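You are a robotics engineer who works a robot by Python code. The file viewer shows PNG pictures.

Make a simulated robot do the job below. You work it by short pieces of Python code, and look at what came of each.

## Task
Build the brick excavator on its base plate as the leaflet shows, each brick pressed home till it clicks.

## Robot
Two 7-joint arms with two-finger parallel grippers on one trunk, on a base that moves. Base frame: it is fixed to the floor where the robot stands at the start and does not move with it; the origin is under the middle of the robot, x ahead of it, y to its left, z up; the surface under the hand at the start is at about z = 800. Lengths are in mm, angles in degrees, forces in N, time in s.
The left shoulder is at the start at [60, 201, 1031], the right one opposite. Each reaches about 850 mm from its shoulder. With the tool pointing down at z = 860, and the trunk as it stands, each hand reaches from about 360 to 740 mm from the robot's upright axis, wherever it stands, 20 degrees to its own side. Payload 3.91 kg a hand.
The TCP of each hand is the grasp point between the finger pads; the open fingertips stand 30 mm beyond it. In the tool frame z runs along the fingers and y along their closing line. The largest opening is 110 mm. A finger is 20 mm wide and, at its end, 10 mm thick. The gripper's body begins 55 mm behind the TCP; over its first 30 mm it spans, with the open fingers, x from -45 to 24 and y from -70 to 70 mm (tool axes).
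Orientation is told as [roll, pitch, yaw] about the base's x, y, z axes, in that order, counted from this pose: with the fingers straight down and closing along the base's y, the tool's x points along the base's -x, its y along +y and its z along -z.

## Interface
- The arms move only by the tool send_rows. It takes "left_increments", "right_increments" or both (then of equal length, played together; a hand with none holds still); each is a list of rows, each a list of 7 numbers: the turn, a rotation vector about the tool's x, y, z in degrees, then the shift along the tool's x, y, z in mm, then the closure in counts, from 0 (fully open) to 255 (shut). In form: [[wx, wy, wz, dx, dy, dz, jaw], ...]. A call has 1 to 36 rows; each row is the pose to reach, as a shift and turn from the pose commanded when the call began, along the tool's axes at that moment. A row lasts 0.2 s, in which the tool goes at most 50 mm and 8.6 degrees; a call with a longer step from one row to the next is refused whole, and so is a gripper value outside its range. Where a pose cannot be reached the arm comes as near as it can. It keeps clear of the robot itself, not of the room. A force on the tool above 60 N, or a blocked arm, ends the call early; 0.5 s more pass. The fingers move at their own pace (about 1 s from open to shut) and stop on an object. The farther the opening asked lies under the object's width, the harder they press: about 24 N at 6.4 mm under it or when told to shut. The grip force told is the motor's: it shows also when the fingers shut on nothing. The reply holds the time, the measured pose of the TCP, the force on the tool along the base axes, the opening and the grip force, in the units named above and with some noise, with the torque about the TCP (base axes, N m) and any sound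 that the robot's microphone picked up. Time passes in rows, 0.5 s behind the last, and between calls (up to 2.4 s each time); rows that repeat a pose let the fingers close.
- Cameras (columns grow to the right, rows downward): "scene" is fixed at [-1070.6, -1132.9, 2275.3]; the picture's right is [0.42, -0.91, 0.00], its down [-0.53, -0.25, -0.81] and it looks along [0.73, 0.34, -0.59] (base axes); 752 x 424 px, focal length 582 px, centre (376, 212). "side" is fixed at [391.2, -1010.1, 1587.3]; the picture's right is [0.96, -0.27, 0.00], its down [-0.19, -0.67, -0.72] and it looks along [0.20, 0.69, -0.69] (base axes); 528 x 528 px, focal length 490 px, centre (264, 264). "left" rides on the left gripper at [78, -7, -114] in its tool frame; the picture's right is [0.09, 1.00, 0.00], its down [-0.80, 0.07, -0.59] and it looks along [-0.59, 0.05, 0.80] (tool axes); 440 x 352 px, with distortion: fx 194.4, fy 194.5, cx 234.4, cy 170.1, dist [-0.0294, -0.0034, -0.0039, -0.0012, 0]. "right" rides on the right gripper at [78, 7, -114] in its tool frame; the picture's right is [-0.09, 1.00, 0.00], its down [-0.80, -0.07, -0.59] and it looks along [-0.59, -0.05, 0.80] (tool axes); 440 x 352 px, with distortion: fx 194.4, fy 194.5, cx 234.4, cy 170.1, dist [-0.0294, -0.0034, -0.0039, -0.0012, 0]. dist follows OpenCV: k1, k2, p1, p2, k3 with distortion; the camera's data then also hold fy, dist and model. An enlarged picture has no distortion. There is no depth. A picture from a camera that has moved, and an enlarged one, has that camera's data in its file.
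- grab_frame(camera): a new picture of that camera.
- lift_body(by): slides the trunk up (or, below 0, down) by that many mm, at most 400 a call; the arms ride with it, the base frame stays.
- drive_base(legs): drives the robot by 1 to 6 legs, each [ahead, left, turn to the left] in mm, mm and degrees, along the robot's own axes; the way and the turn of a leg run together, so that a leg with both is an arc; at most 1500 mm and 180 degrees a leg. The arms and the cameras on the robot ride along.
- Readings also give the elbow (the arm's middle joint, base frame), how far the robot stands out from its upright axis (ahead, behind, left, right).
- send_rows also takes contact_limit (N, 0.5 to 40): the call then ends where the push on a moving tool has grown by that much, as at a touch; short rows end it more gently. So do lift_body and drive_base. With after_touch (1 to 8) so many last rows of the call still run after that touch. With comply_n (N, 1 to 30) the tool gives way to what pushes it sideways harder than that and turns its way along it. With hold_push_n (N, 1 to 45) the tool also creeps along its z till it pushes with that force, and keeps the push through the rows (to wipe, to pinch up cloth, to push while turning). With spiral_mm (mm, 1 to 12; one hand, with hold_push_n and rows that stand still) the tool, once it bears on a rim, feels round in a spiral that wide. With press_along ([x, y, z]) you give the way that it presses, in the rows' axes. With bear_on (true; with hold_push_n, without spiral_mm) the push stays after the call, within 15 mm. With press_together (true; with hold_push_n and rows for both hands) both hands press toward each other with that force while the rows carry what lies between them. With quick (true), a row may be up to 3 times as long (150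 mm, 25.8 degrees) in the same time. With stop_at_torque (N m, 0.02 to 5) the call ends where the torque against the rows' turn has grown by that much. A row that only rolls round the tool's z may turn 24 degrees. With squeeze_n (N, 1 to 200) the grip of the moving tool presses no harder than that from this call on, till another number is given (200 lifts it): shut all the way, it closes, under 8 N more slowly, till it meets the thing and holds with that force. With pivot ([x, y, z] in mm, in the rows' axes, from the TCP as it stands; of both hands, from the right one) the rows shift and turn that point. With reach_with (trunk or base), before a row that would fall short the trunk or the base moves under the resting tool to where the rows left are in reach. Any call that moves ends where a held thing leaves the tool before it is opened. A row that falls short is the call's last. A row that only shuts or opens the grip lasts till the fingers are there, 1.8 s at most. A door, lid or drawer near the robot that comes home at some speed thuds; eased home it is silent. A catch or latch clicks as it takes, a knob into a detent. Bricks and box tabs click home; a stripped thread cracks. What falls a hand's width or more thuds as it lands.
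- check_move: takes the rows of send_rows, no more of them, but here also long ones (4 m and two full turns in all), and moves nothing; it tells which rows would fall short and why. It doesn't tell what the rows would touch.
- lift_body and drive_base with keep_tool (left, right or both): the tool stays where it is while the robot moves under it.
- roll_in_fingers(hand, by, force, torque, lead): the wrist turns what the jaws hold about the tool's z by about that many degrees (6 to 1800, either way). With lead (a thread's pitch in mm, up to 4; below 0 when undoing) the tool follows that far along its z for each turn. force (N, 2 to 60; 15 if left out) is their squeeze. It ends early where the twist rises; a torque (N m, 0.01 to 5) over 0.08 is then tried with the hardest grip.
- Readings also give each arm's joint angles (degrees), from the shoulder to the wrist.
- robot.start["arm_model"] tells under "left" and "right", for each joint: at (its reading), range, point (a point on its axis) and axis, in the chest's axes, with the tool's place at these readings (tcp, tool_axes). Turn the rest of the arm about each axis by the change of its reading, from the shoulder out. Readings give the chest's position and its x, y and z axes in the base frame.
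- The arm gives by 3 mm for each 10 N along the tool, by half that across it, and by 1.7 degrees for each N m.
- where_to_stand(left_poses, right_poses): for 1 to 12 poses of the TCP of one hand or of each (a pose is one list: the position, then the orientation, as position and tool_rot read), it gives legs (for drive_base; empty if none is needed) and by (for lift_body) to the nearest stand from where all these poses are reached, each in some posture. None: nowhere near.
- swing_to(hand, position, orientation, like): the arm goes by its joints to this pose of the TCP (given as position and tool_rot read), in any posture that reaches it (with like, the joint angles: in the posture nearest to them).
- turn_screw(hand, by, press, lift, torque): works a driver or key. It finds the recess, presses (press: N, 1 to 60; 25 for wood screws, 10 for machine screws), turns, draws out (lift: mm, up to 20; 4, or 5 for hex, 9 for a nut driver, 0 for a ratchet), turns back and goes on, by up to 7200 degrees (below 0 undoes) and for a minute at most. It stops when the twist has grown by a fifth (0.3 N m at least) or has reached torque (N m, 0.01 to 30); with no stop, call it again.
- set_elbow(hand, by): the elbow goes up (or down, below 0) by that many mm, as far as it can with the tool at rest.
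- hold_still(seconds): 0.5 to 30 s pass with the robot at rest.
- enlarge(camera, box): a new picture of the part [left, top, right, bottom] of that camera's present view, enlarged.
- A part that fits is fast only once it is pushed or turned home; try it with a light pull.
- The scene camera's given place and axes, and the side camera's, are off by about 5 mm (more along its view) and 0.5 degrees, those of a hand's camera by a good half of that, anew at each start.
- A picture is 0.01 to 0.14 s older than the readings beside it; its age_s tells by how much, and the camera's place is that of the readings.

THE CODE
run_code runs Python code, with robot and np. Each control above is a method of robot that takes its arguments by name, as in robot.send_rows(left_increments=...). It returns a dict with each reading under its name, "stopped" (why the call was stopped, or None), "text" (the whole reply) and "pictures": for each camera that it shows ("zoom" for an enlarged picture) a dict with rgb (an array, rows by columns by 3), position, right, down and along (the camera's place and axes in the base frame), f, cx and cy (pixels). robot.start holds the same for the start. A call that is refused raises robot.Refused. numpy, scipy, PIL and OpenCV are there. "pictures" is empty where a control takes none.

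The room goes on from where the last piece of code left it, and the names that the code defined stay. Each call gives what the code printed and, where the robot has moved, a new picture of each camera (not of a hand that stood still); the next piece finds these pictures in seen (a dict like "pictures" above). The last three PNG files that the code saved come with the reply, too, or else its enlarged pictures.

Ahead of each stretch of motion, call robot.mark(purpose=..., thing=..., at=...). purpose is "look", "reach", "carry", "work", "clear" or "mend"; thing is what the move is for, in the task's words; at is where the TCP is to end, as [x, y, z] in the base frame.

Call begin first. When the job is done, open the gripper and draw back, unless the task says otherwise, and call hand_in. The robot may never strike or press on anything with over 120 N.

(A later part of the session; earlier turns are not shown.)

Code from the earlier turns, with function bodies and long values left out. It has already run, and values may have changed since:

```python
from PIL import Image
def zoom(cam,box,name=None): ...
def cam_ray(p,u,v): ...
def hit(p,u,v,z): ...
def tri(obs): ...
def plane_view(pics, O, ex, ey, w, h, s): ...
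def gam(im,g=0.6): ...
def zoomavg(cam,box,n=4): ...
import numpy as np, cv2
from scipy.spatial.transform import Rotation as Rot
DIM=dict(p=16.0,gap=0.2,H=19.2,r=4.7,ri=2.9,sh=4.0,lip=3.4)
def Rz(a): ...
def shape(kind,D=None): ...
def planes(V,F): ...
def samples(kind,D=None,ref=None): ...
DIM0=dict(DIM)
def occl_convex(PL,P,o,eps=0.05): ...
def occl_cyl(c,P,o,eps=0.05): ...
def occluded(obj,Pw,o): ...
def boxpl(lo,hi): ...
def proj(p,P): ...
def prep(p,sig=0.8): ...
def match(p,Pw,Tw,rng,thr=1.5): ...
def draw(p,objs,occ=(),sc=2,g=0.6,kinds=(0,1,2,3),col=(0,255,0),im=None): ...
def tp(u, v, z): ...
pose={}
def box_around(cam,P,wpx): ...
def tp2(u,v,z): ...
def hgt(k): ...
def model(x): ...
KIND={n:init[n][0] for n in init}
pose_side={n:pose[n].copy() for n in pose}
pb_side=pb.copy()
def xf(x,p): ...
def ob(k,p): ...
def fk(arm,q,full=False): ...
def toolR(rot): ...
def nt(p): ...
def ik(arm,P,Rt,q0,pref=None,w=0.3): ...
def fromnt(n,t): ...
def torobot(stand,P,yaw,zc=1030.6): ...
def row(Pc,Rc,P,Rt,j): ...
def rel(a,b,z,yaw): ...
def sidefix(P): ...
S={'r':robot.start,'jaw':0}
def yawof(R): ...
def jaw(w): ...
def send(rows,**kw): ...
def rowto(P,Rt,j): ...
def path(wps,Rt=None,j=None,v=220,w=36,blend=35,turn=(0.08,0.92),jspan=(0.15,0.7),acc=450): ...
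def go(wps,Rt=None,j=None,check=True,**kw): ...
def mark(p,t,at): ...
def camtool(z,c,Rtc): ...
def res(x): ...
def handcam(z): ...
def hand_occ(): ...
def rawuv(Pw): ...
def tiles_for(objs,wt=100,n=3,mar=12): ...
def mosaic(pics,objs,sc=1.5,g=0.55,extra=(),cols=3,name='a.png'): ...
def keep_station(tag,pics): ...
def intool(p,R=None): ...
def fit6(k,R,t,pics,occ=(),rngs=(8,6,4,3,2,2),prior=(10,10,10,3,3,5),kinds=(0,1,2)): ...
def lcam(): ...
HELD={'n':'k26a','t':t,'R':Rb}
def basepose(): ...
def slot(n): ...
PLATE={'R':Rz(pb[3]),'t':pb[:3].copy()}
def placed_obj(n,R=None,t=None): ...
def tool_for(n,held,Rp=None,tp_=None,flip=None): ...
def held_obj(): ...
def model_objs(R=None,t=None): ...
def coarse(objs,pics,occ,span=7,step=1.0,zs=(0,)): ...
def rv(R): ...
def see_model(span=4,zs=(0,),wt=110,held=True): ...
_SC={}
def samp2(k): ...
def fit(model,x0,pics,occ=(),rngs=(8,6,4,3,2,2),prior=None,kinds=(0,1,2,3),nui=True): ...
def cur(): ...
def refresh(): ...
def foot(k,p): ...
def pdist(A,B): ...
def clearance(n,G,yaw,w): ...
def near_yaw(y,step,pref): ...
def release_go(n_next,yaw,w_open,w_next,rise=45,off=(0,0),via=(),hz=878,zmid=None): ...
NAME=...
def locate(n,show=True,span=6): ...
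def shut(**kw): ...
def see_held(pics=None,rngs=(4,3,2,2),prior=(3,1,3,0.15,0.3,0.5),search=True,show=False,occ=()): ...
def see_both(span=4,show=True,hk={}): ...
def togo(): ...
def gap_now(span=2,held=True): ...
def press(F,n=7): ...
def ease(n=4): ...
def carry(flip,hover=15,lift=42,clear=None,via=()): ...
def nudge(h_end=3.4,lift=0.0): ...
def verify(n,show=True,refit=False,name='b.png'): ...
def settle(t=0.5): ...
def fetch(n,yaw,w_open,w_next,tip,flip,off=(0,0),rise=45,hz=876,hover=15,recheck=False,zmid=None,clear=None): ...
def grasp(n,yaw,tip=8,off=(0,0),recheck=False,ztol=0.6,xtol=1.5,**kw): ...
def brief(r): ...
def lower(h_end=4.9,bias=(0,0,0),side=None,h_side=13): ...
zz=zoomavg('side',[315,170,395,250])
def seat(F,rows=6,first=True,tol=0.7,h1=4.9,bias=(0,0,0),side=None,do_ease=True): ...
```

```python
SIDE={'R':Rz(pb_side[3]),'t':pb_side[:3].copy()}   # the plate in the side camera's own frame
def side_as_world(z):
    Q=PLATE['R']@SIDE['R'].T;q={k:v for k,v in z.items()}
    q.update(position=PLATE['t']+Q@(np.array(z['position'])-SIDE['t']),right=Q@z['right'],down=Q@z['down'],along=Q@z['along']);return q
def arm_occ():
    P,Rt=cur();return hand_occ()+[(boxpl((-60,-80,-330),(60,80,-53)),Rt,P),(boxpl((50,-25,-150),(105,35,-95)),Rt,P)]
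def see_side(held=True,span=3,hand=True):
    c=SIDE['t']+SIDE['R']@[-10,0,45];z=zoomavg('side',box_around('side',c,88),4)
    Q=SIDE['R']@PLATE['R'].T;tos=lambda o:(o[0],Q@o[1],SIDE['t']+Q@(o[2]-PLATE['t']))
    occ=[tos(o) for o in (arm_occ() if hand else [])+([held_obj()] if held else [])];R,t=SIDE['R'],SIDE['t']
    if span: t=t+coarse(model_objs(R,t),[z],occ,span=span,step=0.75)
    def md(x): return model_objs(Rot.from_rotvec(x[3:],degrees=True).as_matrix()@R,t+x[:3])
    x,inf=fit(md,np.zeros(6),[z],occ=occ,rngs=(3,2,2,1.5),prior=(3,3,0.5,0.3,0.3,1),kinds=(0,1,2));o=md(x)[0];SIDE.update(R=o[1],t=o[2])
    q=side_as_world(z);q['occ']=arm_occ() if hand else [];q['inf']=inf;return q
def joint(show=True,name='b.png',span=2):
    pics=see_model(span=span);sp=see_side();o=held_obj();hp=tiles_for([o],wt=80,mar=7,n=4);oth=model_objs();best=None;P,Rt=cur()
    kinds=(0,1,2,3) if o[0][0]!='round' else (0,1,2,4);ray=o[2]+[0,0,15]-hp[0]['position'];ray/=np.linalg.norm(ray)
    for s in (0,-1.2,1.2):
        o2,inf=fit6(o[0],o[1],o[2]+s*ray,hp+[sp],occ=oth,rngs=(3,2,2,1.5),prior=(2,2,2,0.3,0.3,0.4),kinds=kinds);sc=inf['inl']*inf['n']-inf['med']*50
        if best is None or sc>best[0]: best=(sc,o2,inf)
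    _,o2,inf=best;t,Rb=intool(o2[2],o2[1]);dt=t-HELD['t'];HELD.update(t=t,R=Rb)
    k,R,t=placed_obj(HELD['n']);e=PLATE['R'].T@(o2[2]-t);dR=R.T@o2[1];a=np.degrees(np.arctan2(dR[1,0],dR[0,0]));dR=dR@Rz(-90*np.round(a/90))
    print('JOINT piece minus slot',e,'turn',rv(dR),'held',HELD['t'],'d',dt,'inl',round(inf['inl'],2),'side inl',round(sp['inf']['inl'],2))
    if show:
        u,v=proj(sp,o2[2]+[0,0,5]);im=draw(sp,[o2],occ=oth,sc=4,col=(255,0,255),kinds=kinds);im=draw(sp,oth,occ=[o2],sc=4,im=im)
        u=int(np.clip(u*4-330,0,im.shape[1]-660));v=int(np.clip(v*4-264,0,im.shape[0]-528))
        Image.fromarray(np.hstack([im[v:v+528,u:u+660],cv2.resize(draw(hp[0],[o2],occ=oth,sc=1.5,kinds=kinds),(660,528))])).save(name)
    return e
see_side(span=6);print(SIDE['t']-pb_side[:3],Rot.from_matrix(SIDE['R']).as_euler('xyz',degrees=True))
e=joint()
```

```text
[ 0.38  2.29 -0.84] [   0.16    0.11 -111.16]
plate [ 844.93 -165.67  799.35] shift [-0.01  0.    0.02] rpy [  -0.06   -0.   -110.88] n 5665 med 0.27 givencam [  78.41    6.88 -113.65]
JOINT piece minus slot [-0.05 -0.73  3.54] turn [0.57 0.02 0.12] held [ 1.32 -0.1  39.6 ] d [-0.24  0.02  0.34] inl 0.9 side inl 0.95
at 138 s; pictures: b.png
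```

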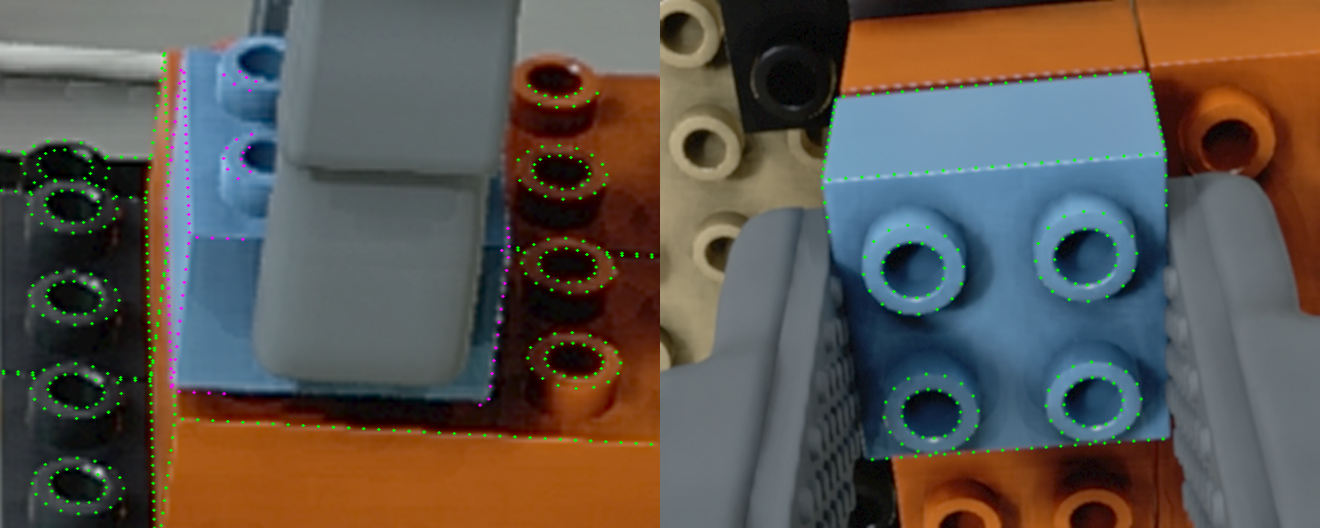

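```python
def slide(e,F=3,n=3,gain=1.0):
    P,Rc=cur();lat=Rc.T@PLATE['R']@np.array([-e[0],-e[1],0])*gain
    return send([np.r_[0,0,0,lat*min(1,k/(n-1)),S['jaw']] for k in range(n)]+[np.r_[0,0,0,lat,S['jaw']]],hold_push_n=F)
mark('mend',NAME['blue'],cur()[0]-[0,0,3.5])
slide(e,3);e=joint()
if np.hypot(*e[:2])<0.5:
    mark('work',NAME['blue'],cur()[0]-[0,0,3]);c=press(22,6)
    if c: ease(4)
    e=joint()
```

```text
t 139.2 P [843.6, -130.9, 891.2] rot [0.0, 0.2, -20.8] F [0.9, 1.2, 1.4] M [0.0, -0.01, -0.04] open 30.6 24.0 J [46, 40, -24, 57, 6, 67, 26] 
plate [ 844.99 -165.43  798.71] shift [ 0.07  0.25 -0.64] rpy [  -0.17    0.05 -110.73] n 5568 med 0.27 givencam [  78.7     6.93 -114.06]
JOINT piece minus slot [-0.12  0.1   2.44] turn [ 0.07 -0.01  0.04] held [ 1.34 -0.1  39.55] d [ 0.01  0.   -0.05] inl 0.9 side inl 0.94
 t 140.6 P [842.8, -131.9, 888.3] rot [0.0, 0.1, -20.8] F [-3.1, -0.9, 23.4] M [-0.03, 0.21, 0.0] open 30.6 23.8 J [46, 41, -24, 56, 6, 67, 26] 
   > heard: click
 t 141.6 P [842.6, -131.7, 889.6] rot [0.0, 0.2, -20.8] F [-0.2, 0.0, 0.6] M [0.01, -0.02, 0.0] open 30.6 24.1 J [46, 41, -24, 57, 6, 67, 26] 
plate [ 844.52 -166.25  798.95] shift [-0.47 -0.83  0.24] rpy [  -0.15   -0.06 -110.73] n 5428 med 0.29 givencam [  78.3     7.45 -113.11]
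JOINT piece minus slot [-0.12  0.16 -0.34] turn [ 0.04 -0.02  0.05] held [ 1.3  -0.12 39.67] d [-0.03 -0.01  0.13] inl 0.96 side inl 0.95
at 142 s; pictures: scene, right, side, b.png
```

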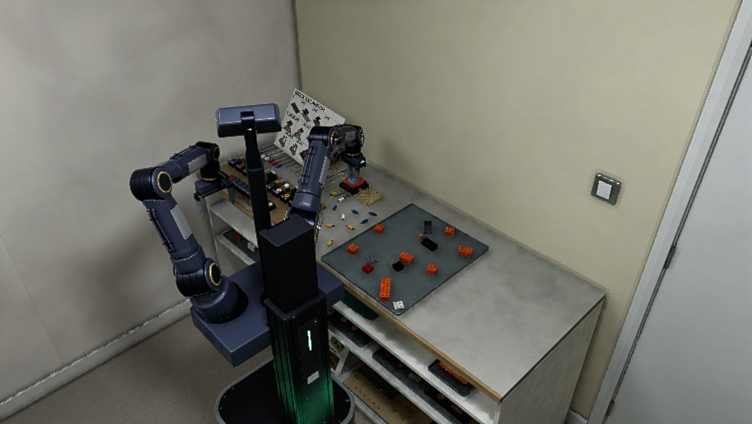

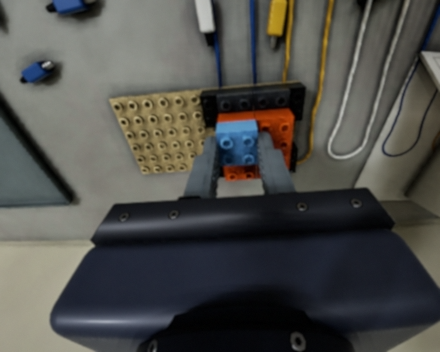

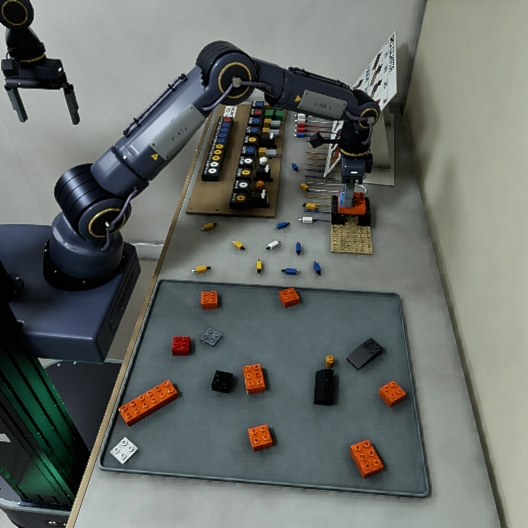

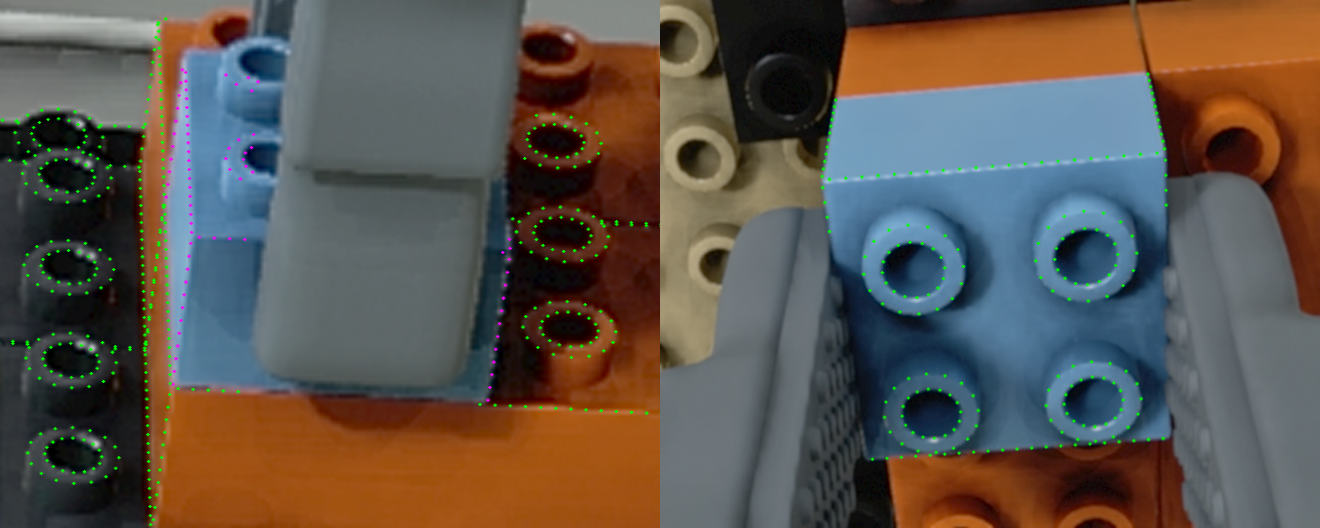

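```python
def slide(e,F=3,gain=1.0):
    P,Rc=cur();lat=Rc.T@PLATE['R']@np.array([-e[0],-e[1],0])*gain;mark('work',NAME[HELD['n']],P+Rc@lat-[0,0,e[2]])
    return send([np.r_[0,0,0,lat*f,S['jaw']] for f in (0.7,1,1,1)],hold_push_n=F)
def seat(F,rows=6,first=True,h1=4.7,bias=(0,0,0),side=None,do_ease=True):
    if first: lower(h1,bias=bias,side=side);settle()
    e=joint()
    for k in range(3):
        if (np.hypot(*e[:2])<0.5 and e[2]<6.3) or e[2]<2.9: break
        if e[2]>7: print('TOO HIGH');return False
        slide(e);e=joint()
    else: print('NOT ALIGNED');return False
    c=press(F,rows)
    if c and do_ease: ease(4)
    e=joint(name='c.png');print('CLICKS',c);return bool(c) and e[2]<0.8
def fetch(n,yaw,w_open,w_next,tip,flip,off=(0,0),rise=45,hz=876,hover=15,recheck=False,zmid=None,clear=None):
    p0=pose[n].copy();release_go(n,yaw,w_open,w_next,rise=rise,hz=hz,zmid=zmid,off=Rz(p0[3])[:2,:2]@np.array(off,float));settle();inf=locate(n,show=False)
    if inf['inl']<0.8 or np.linalg.norm((pose[n]-p0)[:2])>7 or inf['n']<100:
        locate(n);print('CHECK THE PIECE');return False
    return take(n,yaw+pose[n][3]-p0[3],tip,flip,off,hover,recheck,clear)
def take(n,yaw,tip,flip,off=(0,0),hover=15,recheck=False,clear=None):
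    grasp(n,yaw,tip=tip,off=off,recheck=recheck)
    carry(flip,hover=hover,clear=clear);settle();see_held();see_model(span=4,zs=(-2,0,2));joint(span=0);togo();return True
n='o22a';release_go(n,pose[n][3],42,40,rise=42,hz=874,off=Rz(pose[n][3])[:2,:2]@[3,0]);settle();inf=locate(n)
zz=zoomavg('side',[250,255,330,335]);Image.fromarray(gam(cv2.resize(zz['rgb'],None,fx=1.4,fy=1.4,interpolation=cv2.INTER_CUBIC),0.6)).save('b.png')
```

```text
t 142.4 P [842.6, -131.7, 889.2] rot [0.0, 0.2, -20.8] F [-0.1, -0.2, -0.7] M [0.0, -0.01, -0.01] open 42.0 0.0 J [46, 40, -24, 57, 6, 67, 26] 
 t 146.5 P [625.0, -359.8, 874.2] rot [-0.1, 0.0, -84.4] F [-0.9, -0.3, 0.3] M [-0.03, -0.02, -0.01] open 40.2 0.1 J [56, 14, -41, 109, 17, 41, 47] 
o22a at [ 623.35 -357.12  802.77  -84.65] moved [-0.95 -0.39  0.77 -0.1 ] n 230 med 0.34 inl 0.86 nui [ 0.04 -0.02  0.14  0.  ]
at 147 s; pictures: scene, right, side, a.png, b.png
```

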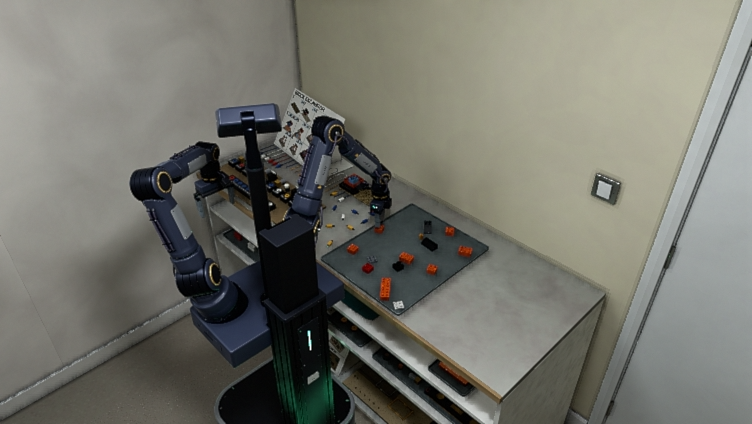

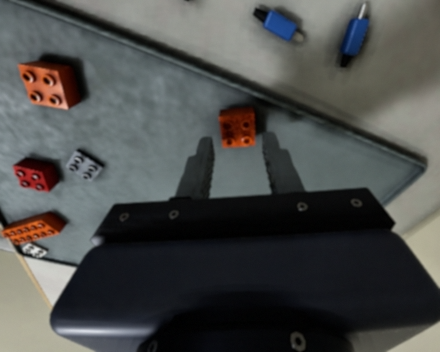

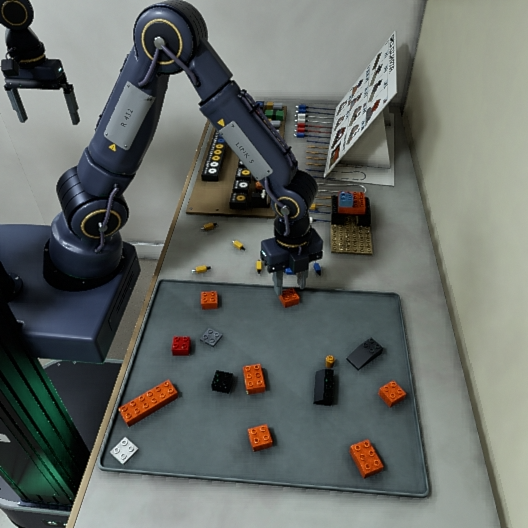

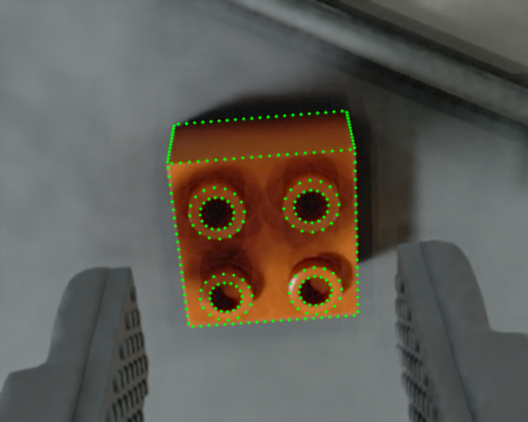

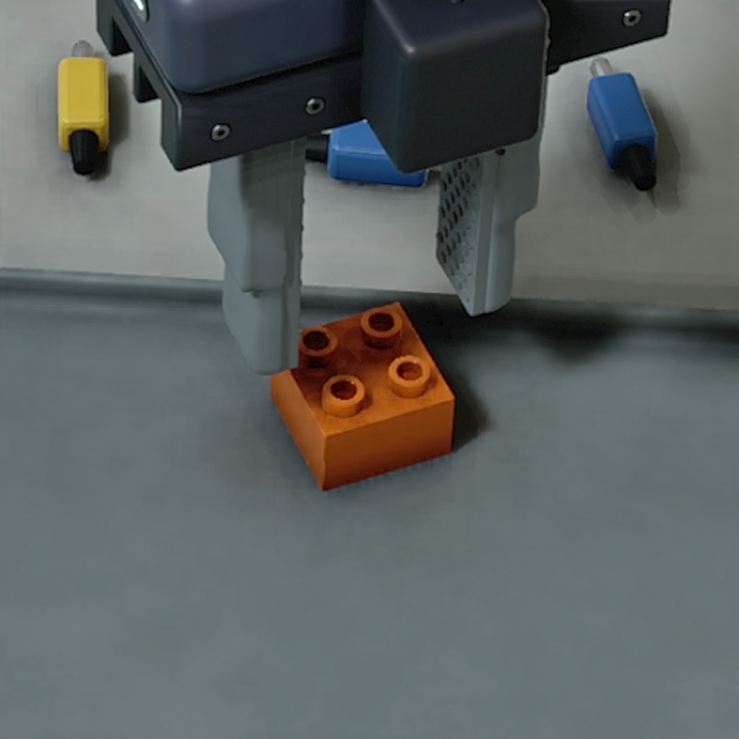

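```python
take('o22a',pose['o22a'][3],9,-21,off=(2,0),hover=30)
ok=seat(22,side=(0,2,0));print(ok)
```

```text
t 148.1 P [625.3, -359.8, 842.2] rot [-0.2, 0.0, -84.9] F [0.6, 0.1, -0.8] M [0.01, -0.03, 0.01] open 40.2 0.1 J [60, 19, -39, 110, 23, 37, 43] 
 t 148.9 P [625.5, -360.0, 842.6] rot [-0.1, 0.0, -84.9] F [-0.3, 0.6, 0.5] M [-0.01, 0.02, 0.0] open 30.4 24.1 J [60, 19, -38, 110, 23, 37, 43] 
 t 152.8 P [873.6, -142.3, 918.9] rot [0.1, -0.1, -20.9] F [0.2, -0.3, 0.2] M [0.01, 0.02, 0.03] open 30.4 24.1 J [49, 44, -25, 44, 9, 76, 24] 
held [ 2.57 -0.08 39.64] shift [ 0.57 -0.08  0.64] tilt [0.   0.13 0.32] n 197 med 0.26 inl 0.95 nui [-0.   -0.    0.01  0.21]
plate [ 845.31 -165.59  799.74] shift [0.79 0.67 0.79] rpy [  -0.14    0.   -110.78] n 7104 med 0.28 givencam [  78.23    7.08 -113.36]
plate [ 845.3  -165.58  799.71] shift [-0.01  0.01 -0.03] rpy [  -0.14   -0.   -110.78] n 7089 med 0.28 givencam [  78.23    7.08 -113.36]
JOINT piece minus slot [-0.06 -0.65 28.8 ] turn [ 0.25  0.1  -0.44] held [ 2.63 -0.09 39.4 ] d [ 0.06 -0.01 -0.24] inl 0.94 side inl 0.94
to go [-0.66 -0.05 28.82] [ 0.09  0.26 -0.44]
 t 154.9 P [873.8, -143.3, 895.1] rot [-0.1, -0.2, -20.3] F [0.0, -0.2, -0.5] M [0.03, -0.01, 0.01] open 30.4 24.0 J [49, 46, -24, 45, 9, 73, 23] 
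plate [ 844.53 -166.41  798.57] shift [-0.77 -0.83 -1.14] rpy [  -0.13   -0.14 -110.79] n 5454 med 0.26 givencam [  77.9     7.05 -112.39]
JOINT piece minus slot [0.25 0.35 5.12] turn [0.11 0.08 0.08] held [ 2.68 -0.08 39.47] d [0.06 0.01 0.07] inl 0.93 side inl 0.94
 t 156.8 P [873.5, -143.7, 888.8] rot [-0.1, -0.3, -20.3] F [-3.1, -0.7, 21.4] M [-0.02, 0.13, -0.05] open 30.4 24.6 J [50, 47, -24, 45, 9, 73, 24] 
   > heard: click
 t 157.8 P [873.6, -143.8, 888.9] rot [-0.1, -0.3, -20.3] F [0.1, 0.4, -0.5] M [0.02, -0.04, -0.04] open 30.4 24.0 J [49, 46, -24, 46, 9, 72, 23] 
plate [ 845.17 -166.73  798.34] shift [ 0.64 -0.32 -0.22] rpy [  -0.13   -0.13 -110.68] n 5069 med 0.27 givencam [  77.78    7.43 -113.11]
JOINT piece minus slot [-0.03 -0.07 -0.35] turn [0.03 0.09 0.06] held [ 2.77 -0.1  39.59] d [ 0.09 -0.01  0.12] inl 0.97 side inl 0.94
CLICKS 1
True
at 158 s; pictures: scene, right, side, b.png, c.png
```

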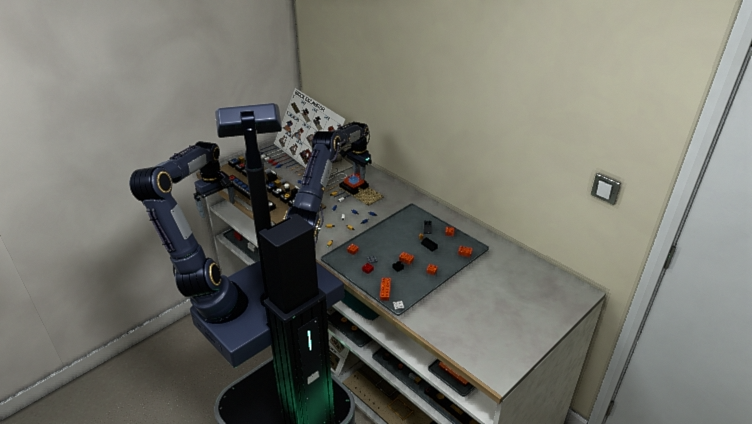

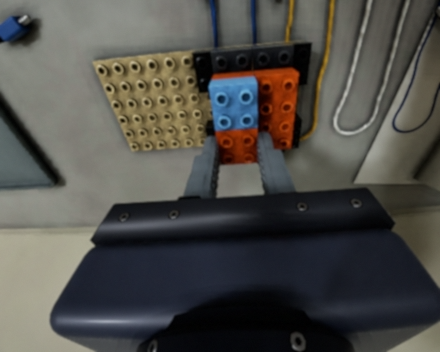

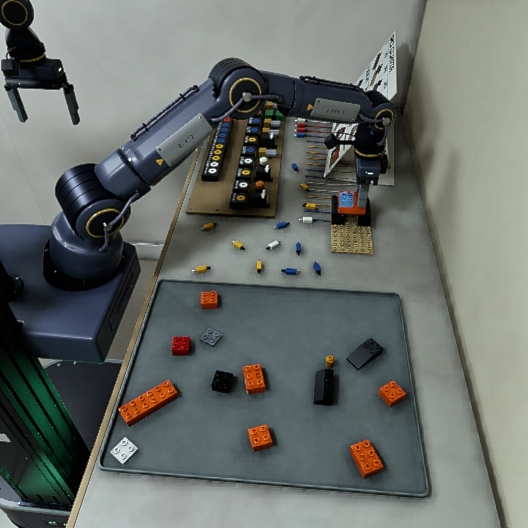

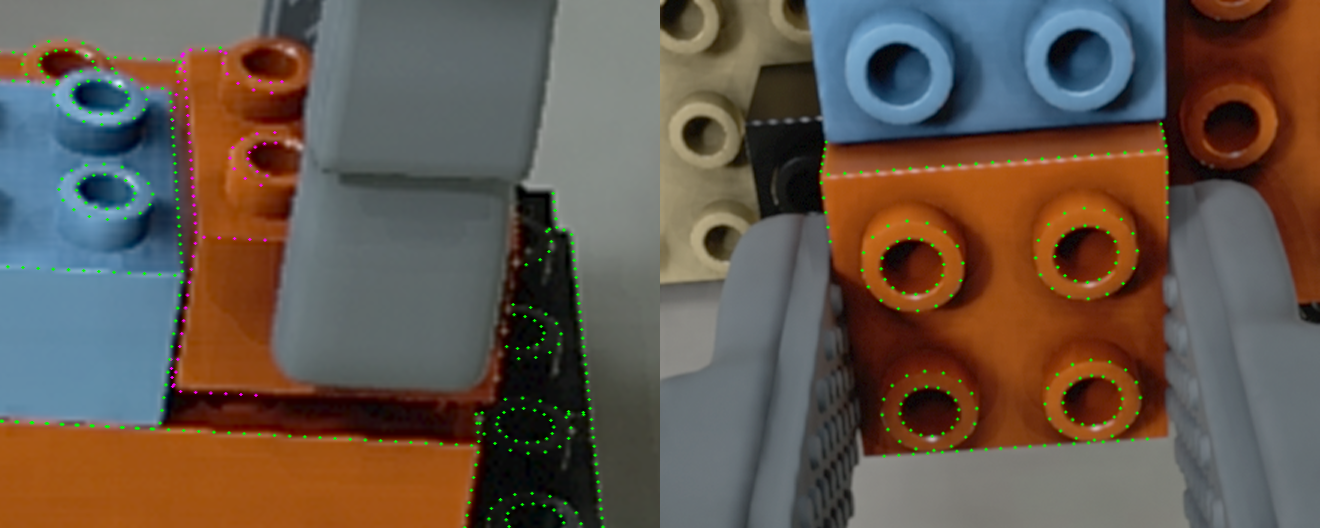

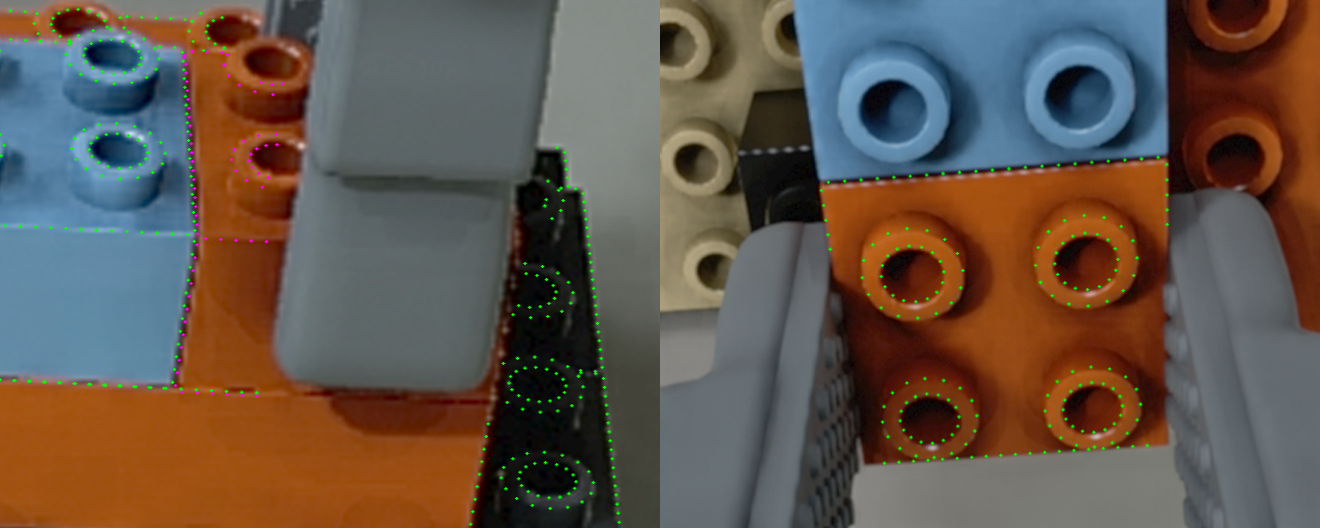

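```python
n='s45';release_go(n,pose[n][3],42,72,rise=42,hz=870,off=Rz(pose[n][3])[:2,:2]@[0,-2]);settle();inf=locate(n,show=False);locate('yel',show=False)
def rel_to(n,m): return Rz(pose[n][3]).T@(pose[m][:3]-pose[n][:3])
print(rel_to('s45','yel'),intool(pose['s45'])[0],intool(pose['yel'])[0])
print('side cam', Rz(pose_side['s45'][3]).T@(pose_side['yel'][:3]-pose_side['s45'][:3]))
objs=[ob(KIND[m],pose[m]) for m in ('s45','yel')];pp=tiles_for(objs,wt=90);mosaic(pp,objs,sc=1.4,g=0.5)
```

```text
t 158.8 P [874.5, -142.1, 888.8] rot [0.0, 0.0, -20.4] F [1.1, 0.1, 0.2] M [0.03, 0.02, 0.03] open 41.6 0.0 J [50, 46, -24, 45, 9, 73, 23] 
 t 162.4 P [615.9, -576.8, 872.3] rot [0.1, 0.6, -24.1] F [-0.2, -0.8, 0.3] M [-0.01, -0.01, -0.02] open 72.5 0.1 J [101, 31, -26, 80, 28, 58, -42] 
s45 at [ 618.93 -576.21  802.89  -23.58] moved [0.31 0.25 0.89 0.22] n 304 med 0.44 inl 0.84 nui [0.06 0.1  0.4  0.04]
yel at [ 648.32 -530.11  803.39    0.13] moved [-0.23  0.19  1.39  0.  ] n 9 med 1.42 inl 0.44 nui [0.   0.   0.04 0.  ]
[ 8.49 54.01  0.5 ] [-3.1   1.88 69.05] [-11.14  55.96  68.56]
side cam [ 8.75 54.32  0.  ]
at 163 s; pictures: scene, right, side, a.png
```

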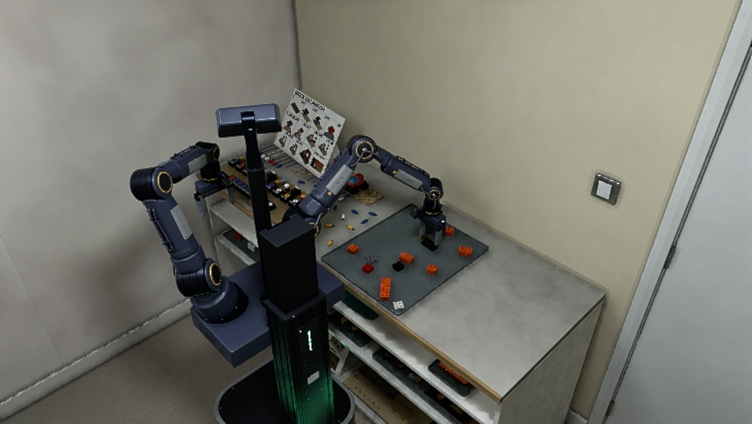

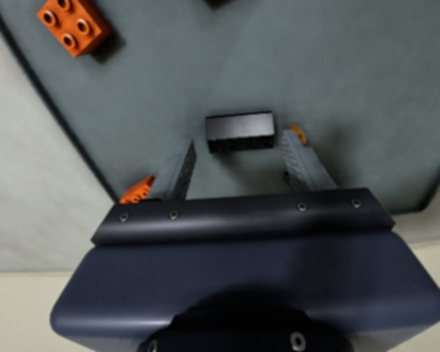

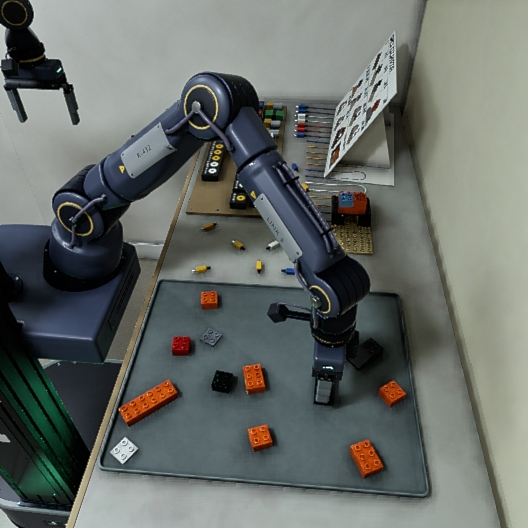

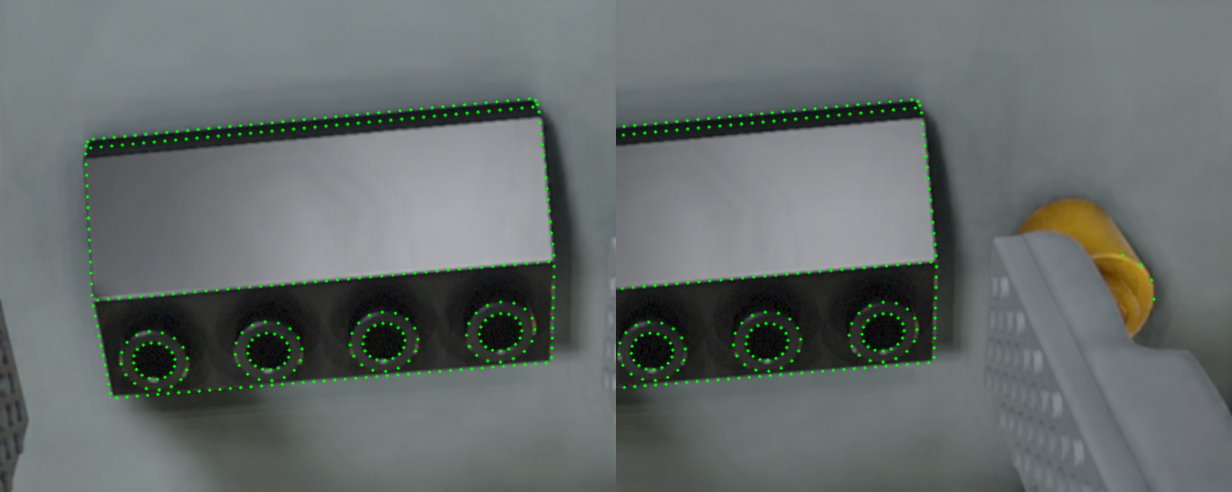

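```python
DIM['lip']=6.4;DIM0['lip']=6.4;_SC.clear()
n='s45';locate(n,show=False,span=2);p=pose[n]
def Gof(n,off,tip): p=pose[n];return np.r_[p[:2]+Rz(p[3])[:2,:2]@np.array(off,float),p[2]+30+tip]
off=(0,-2.6);mark('reach',NAME[n],Gof(n,off,5))
send(path([Gof(n,off,27)],toolR([0,0,p[3]]),v=60,acc=120,turn=(0,0.8)));settle();locate(n,show=False,span=2);p=pose[n]
P,Rc=cur();d=Rc.T@(Gof(n,off,5)-P);print(d,intool(p)[0])
up=Rc.T@[0,0,1];h0=-d@up;lat=d+up*h0
r=send([np.r_[0,0,0,lat*f-up*h0*g,S['jaw']] for f,g in ((1,0.1),(1,0.3),(1,0.5),(1,0.7),(1,0.88),(1,1))],contact_limit=4)
settle();locate(n,show=False,span=2);print(intool(pose[n])[0])
objs=[ob(KIND[m],pose[m]) for m in ('s45','yel')];pp=tiles_for(objs,wt=100);mosaic(pp,objs,sc=1.2,g=0.5)
```

```text
s45 at [ 618.95 -576.23  802.96  -23.56] moved [ 0.01 -0.01  0.07  0.02] n 305 med 0.37 inl 0.9 nui [ 0.06  0.08  0.57 -0.05]
 t 164.0 P [617.8, -578.7, 859.0] rot [-0.3, 0.3, -23.6] F [0.0, 0.6, -0.2] M [-0.01, 0.02, 0.0] open 72.5 0.0 J [101, 32, -26, 80, 28, 56, -42] 
s45 at [ 618.27 -575.81  801.89  -23.55] moved [-0.68  0.42 -1.08  0.01] n 615 med 0.34 inl 0.86 nui [ 0.02  0.09  0.64 -0.04]
[ 0.47 -0.15 22.33] [ 0.33  2.6  57.32]
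 t 166.2 P [618.4, -580.7, 836.6] rot [-0.3, 0.2, -23.6] F [0.0, 0.6, -1.0] M [-0.01, 0.01, 0.01] open 72.5 0.1 J [101, 35, -25, 80, 30, 54, -43] 
s45 at [ 618.58 -576.36  802.36  -23.61] moved [ 0.31 -0.55  0.47 -0.06] n 611 med 0.42 inl 0.83 nui [ 0.02  0.1   0.67 -0.01]
[ 1.    3.92 34.87]
at 167 s; pictures: scene, right, side, a.png
```

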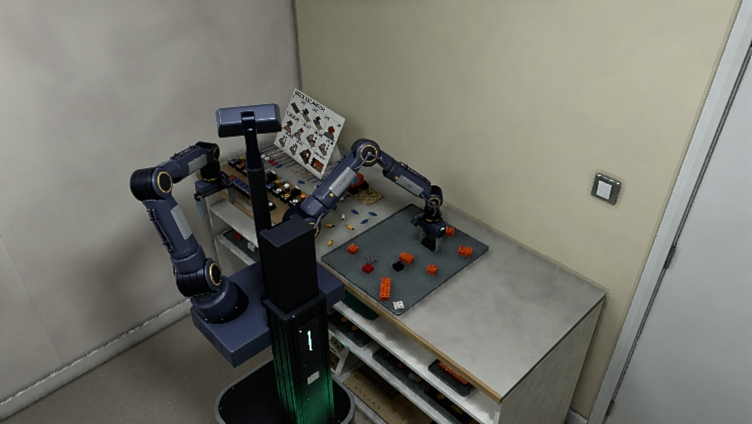

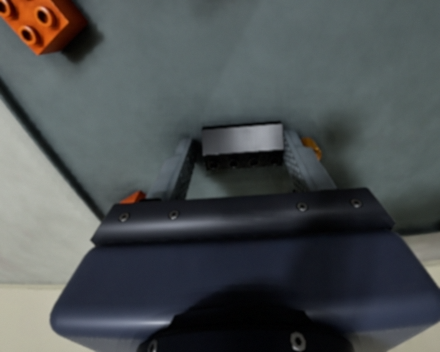

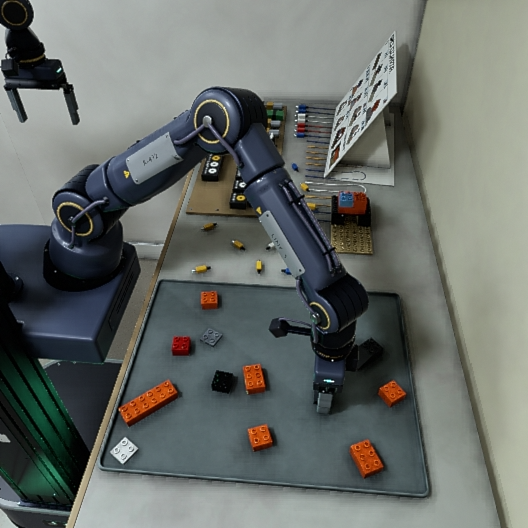

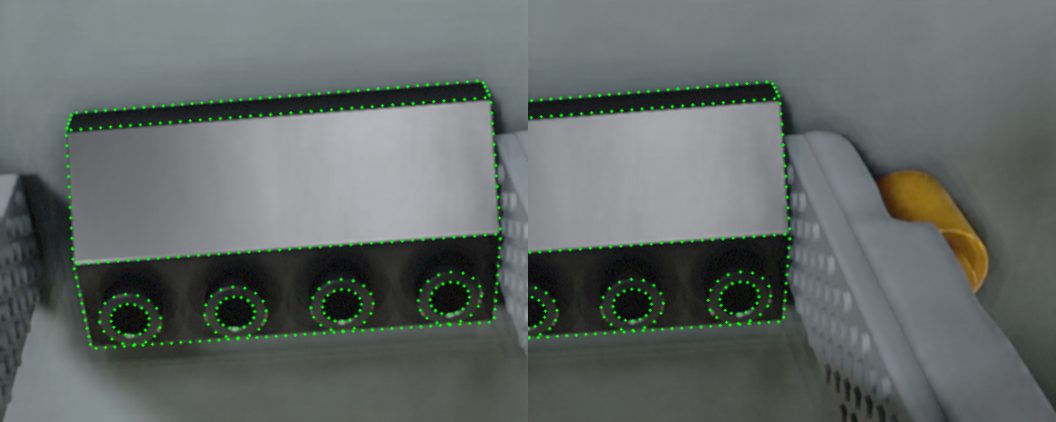

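```python
HELD.clear();HELD['n']='s45';t,Rb=intool(pose['s45']);HELD.update(t=t,R=Rb,Rn=np.round(Rb));shut()
carry(-111,hover=30);settle();see_held();pics=see_model(span=4,zs=(-2,0,2));joint(span=0);togo();mosaic(pics,model_objs(),extra=[held_obj()],sc=0.9)
```

```text
t 167.8 P [618.0, -580.4, 837.0] rot [-0.1, -0.1, -23.6] F [0.2, 0.4, 2.0] M [-0.05, 0.09, 0.01] open 62.9 24.1 J [102, 34, -25, 80, 30, 54, -43] 
 t 172.9 P [867.2, -105.5, 912.4] rot [0.0, -0.3, -110.7] F [0.9, 0.7, -0.4] M [0.01, 0.02, -0.02] open 62.9 23.5 J [39, 48, -43, 44, 22, 77, 112] 
held [ 0.98 -0.21 35.15] shift [-0.02 -0.21  0.29] tilt [-0.    0.3  -0.21] n 863 med 0.41 inl 0.78 nui [-0.06  0.16  0.37  0.1 ]
plate [ 845.12 -165.63  798.  ] shift [-0.05  1.1  -0.35] rpy [  -0.08    0.15 -110.89] n 2587 med 0.42 givencam [  78.02    7.85 -113.59]
plate [ 845.11 -165.65  797.97] shift [-0.01 -0.02 -0.02] rpy [  -0.08    0.15 -110.89] n 2587 med 0.43 givencam [  78.02    7.85 -113.59]
JOINT piece minus slot [-1.27 -0.02 28.41] turn [0.2  0.03 0.5 ] held [ 1.16 -0.19 34.87] d [ 0.18  0.03 -0.28] inl 0.84 side inl 0.94
to go [-1.06  0.07 28.41] [ 0.2  -0.03  0.5 ]
at 173 s; pictures: scene, right, side, b.png, a.png
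```

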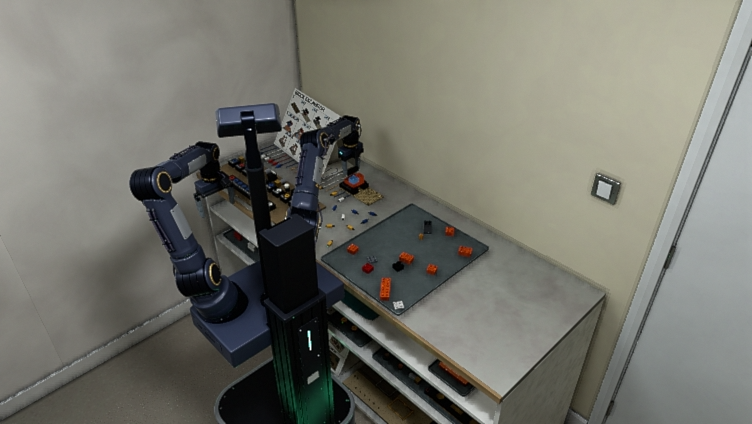

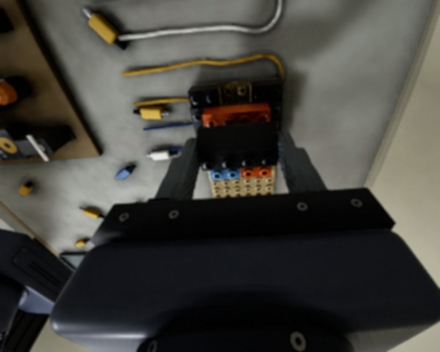

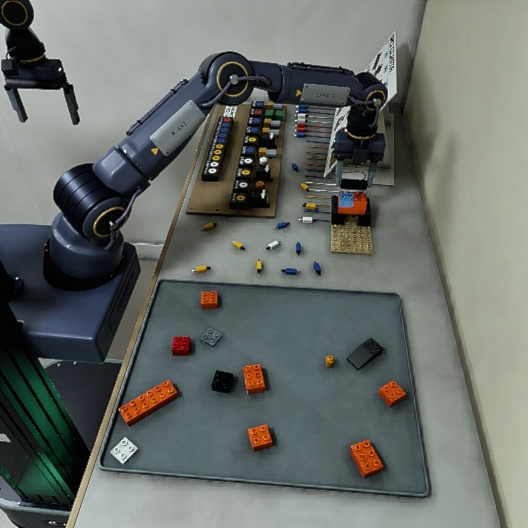

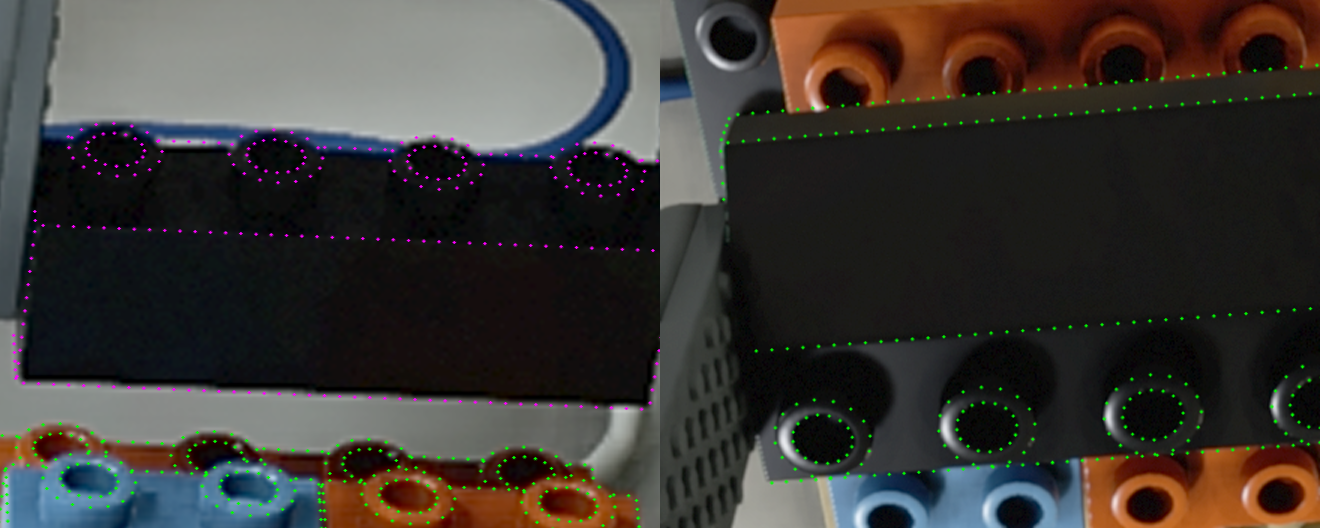

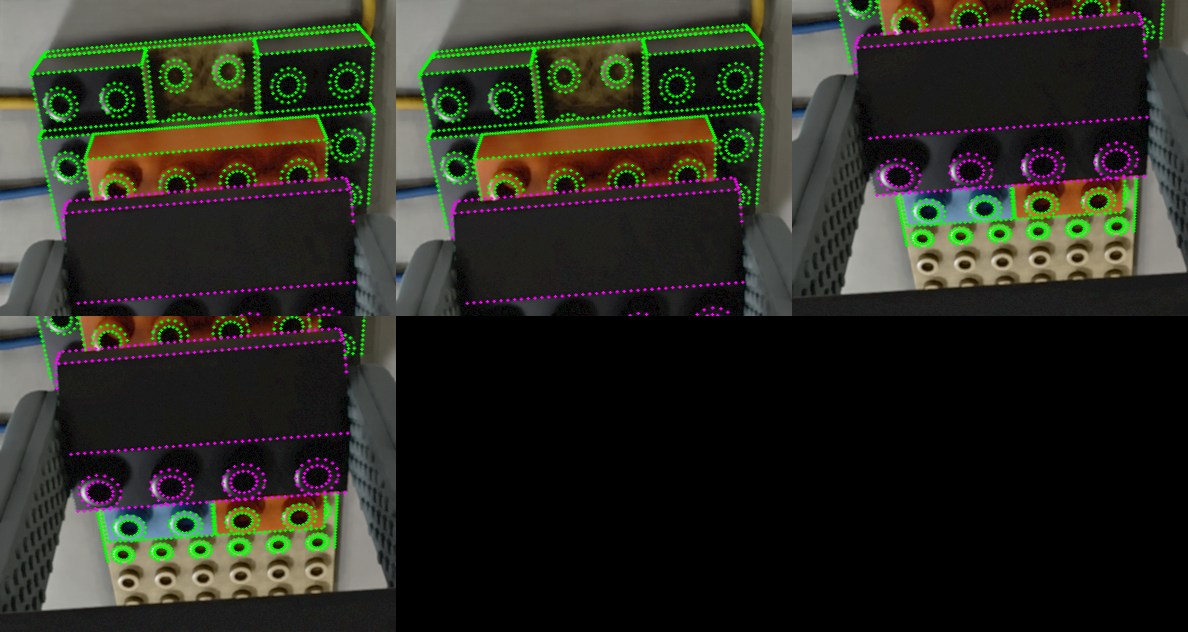

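```python
def held_tilt():
    sp=see_side(span=0);o=held_obj();hp=tiles_for([o],wt=80,mar=7,n=5)
    o2,inf=fit6(o[0],o[1],o[2],hp+[sp],occ=model_objs(),rngs=(4,3,2,2,1.5),prior=(2,2,2,3,3,1),kinds=(0,1,2,3));t,Rb=intool(o2[2],o2[1])
    print('free fit',t,rv(Rb@HELD['Rn'].T),round(inf['inl'],2),inf['sd']);return t,Rb
t,Rb=held_tilt()
if abs(rv(Rb@HELD['Rn'].T)[1])<1.3:
    ok=seat(31,7,side=(-2,0,0),bias=(-0.1,0,0));print(ok)
```

```text
free fit [ 1.2  -0.16 34.83] [-0.13  0.52 -0.27] 0.85 [0.05 0.08 0.09 0.15 0.22 0.1 ]
 t 174.8 P [866.8, -105.9, 889.3] rot [0.0, -0.2, -111.2] F [0.8, 0.0, 0.3] M [-0.01, -0.03, 0.01] open 62.9 23.6 J [39, 50, -42, 46, 23, 74, 112] 
plate [ 845.88 -165.69  798.91] shift [ 0.77 -0.03  0.94] rpy [   0.03    0.27 -110.77] n 1775 med 0.39 givencam [  78.17    7.52 -113.59]
JOINT piece minus slot [-0.9  -1.19  4.21] turn [-0.02  0.08 -0.11] held [ 1.09 -0.22 35.08] d [-0.07 -0.04  0.21] inl 0.86 side inl 0.94
 t 176.3 P [866.9, -107.4, 888.4] rot [-0.1, -0.2, -111.2] F [-1.2, 1.0, 4.5] M [0.06, -0.01, 0.01] open 62.9 23.4 J [40, 50, -42, 45, 23, 74, 112] 
plate [ 844.69 -166.65  798.94] shift [-1.19 -0.97  0.03] rpy [   0.01    0.1  -110.75] n 1757 med 0.38 givencam [  77.81    7.18 -113.54]
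JOINT piece minus slot [-0.19 -0.06  3.39] turn [-0.02  0.28 -0.1 ] held [ 1.12 -0.21 35.03] d [ 0.04  0.01 -0.05] inl 0.86 side inl 0.94
 t 177.9 P [866.8, -108.0, 884.1] rot [0.3, 0.2, -111.1] F [-1.3, 0.5, 29.8] M [-0.01, 0.08, 0.01] open 63.1 24.0 J [40, 50, -42, 45, 23, 73, 112] 
   > heard: click
 t 179.0 P [867.2, -108.2, 884.4] rot [-0.1, 0.1, -111.1] F [0.6, 0.2, 1.0] M [0.1, -0.15, 0.03] open 62.9 24.4 J [40, 50, -42, 46, 23, 73, 112] 
plate [ 845.42 -166.91  798.77] shift [ 0.73 -0.25 -0.17] rpy [  -0.29   -0.09 -110.72] n 1651 med 0.4 givencam [  78.37    7.52 -112.84]
JOINT piece minus slot [-0.21  0.03  0.1 ] turn [0.08 0.97 0.03] held [ 1.2  -0.2  33.98] d [ 0.08  0.01 -1.05] inl 0.86 side inl 0.93
CLICKS 1
True
at 179 s; pictures: scene, right, side, b.png, c.png
```

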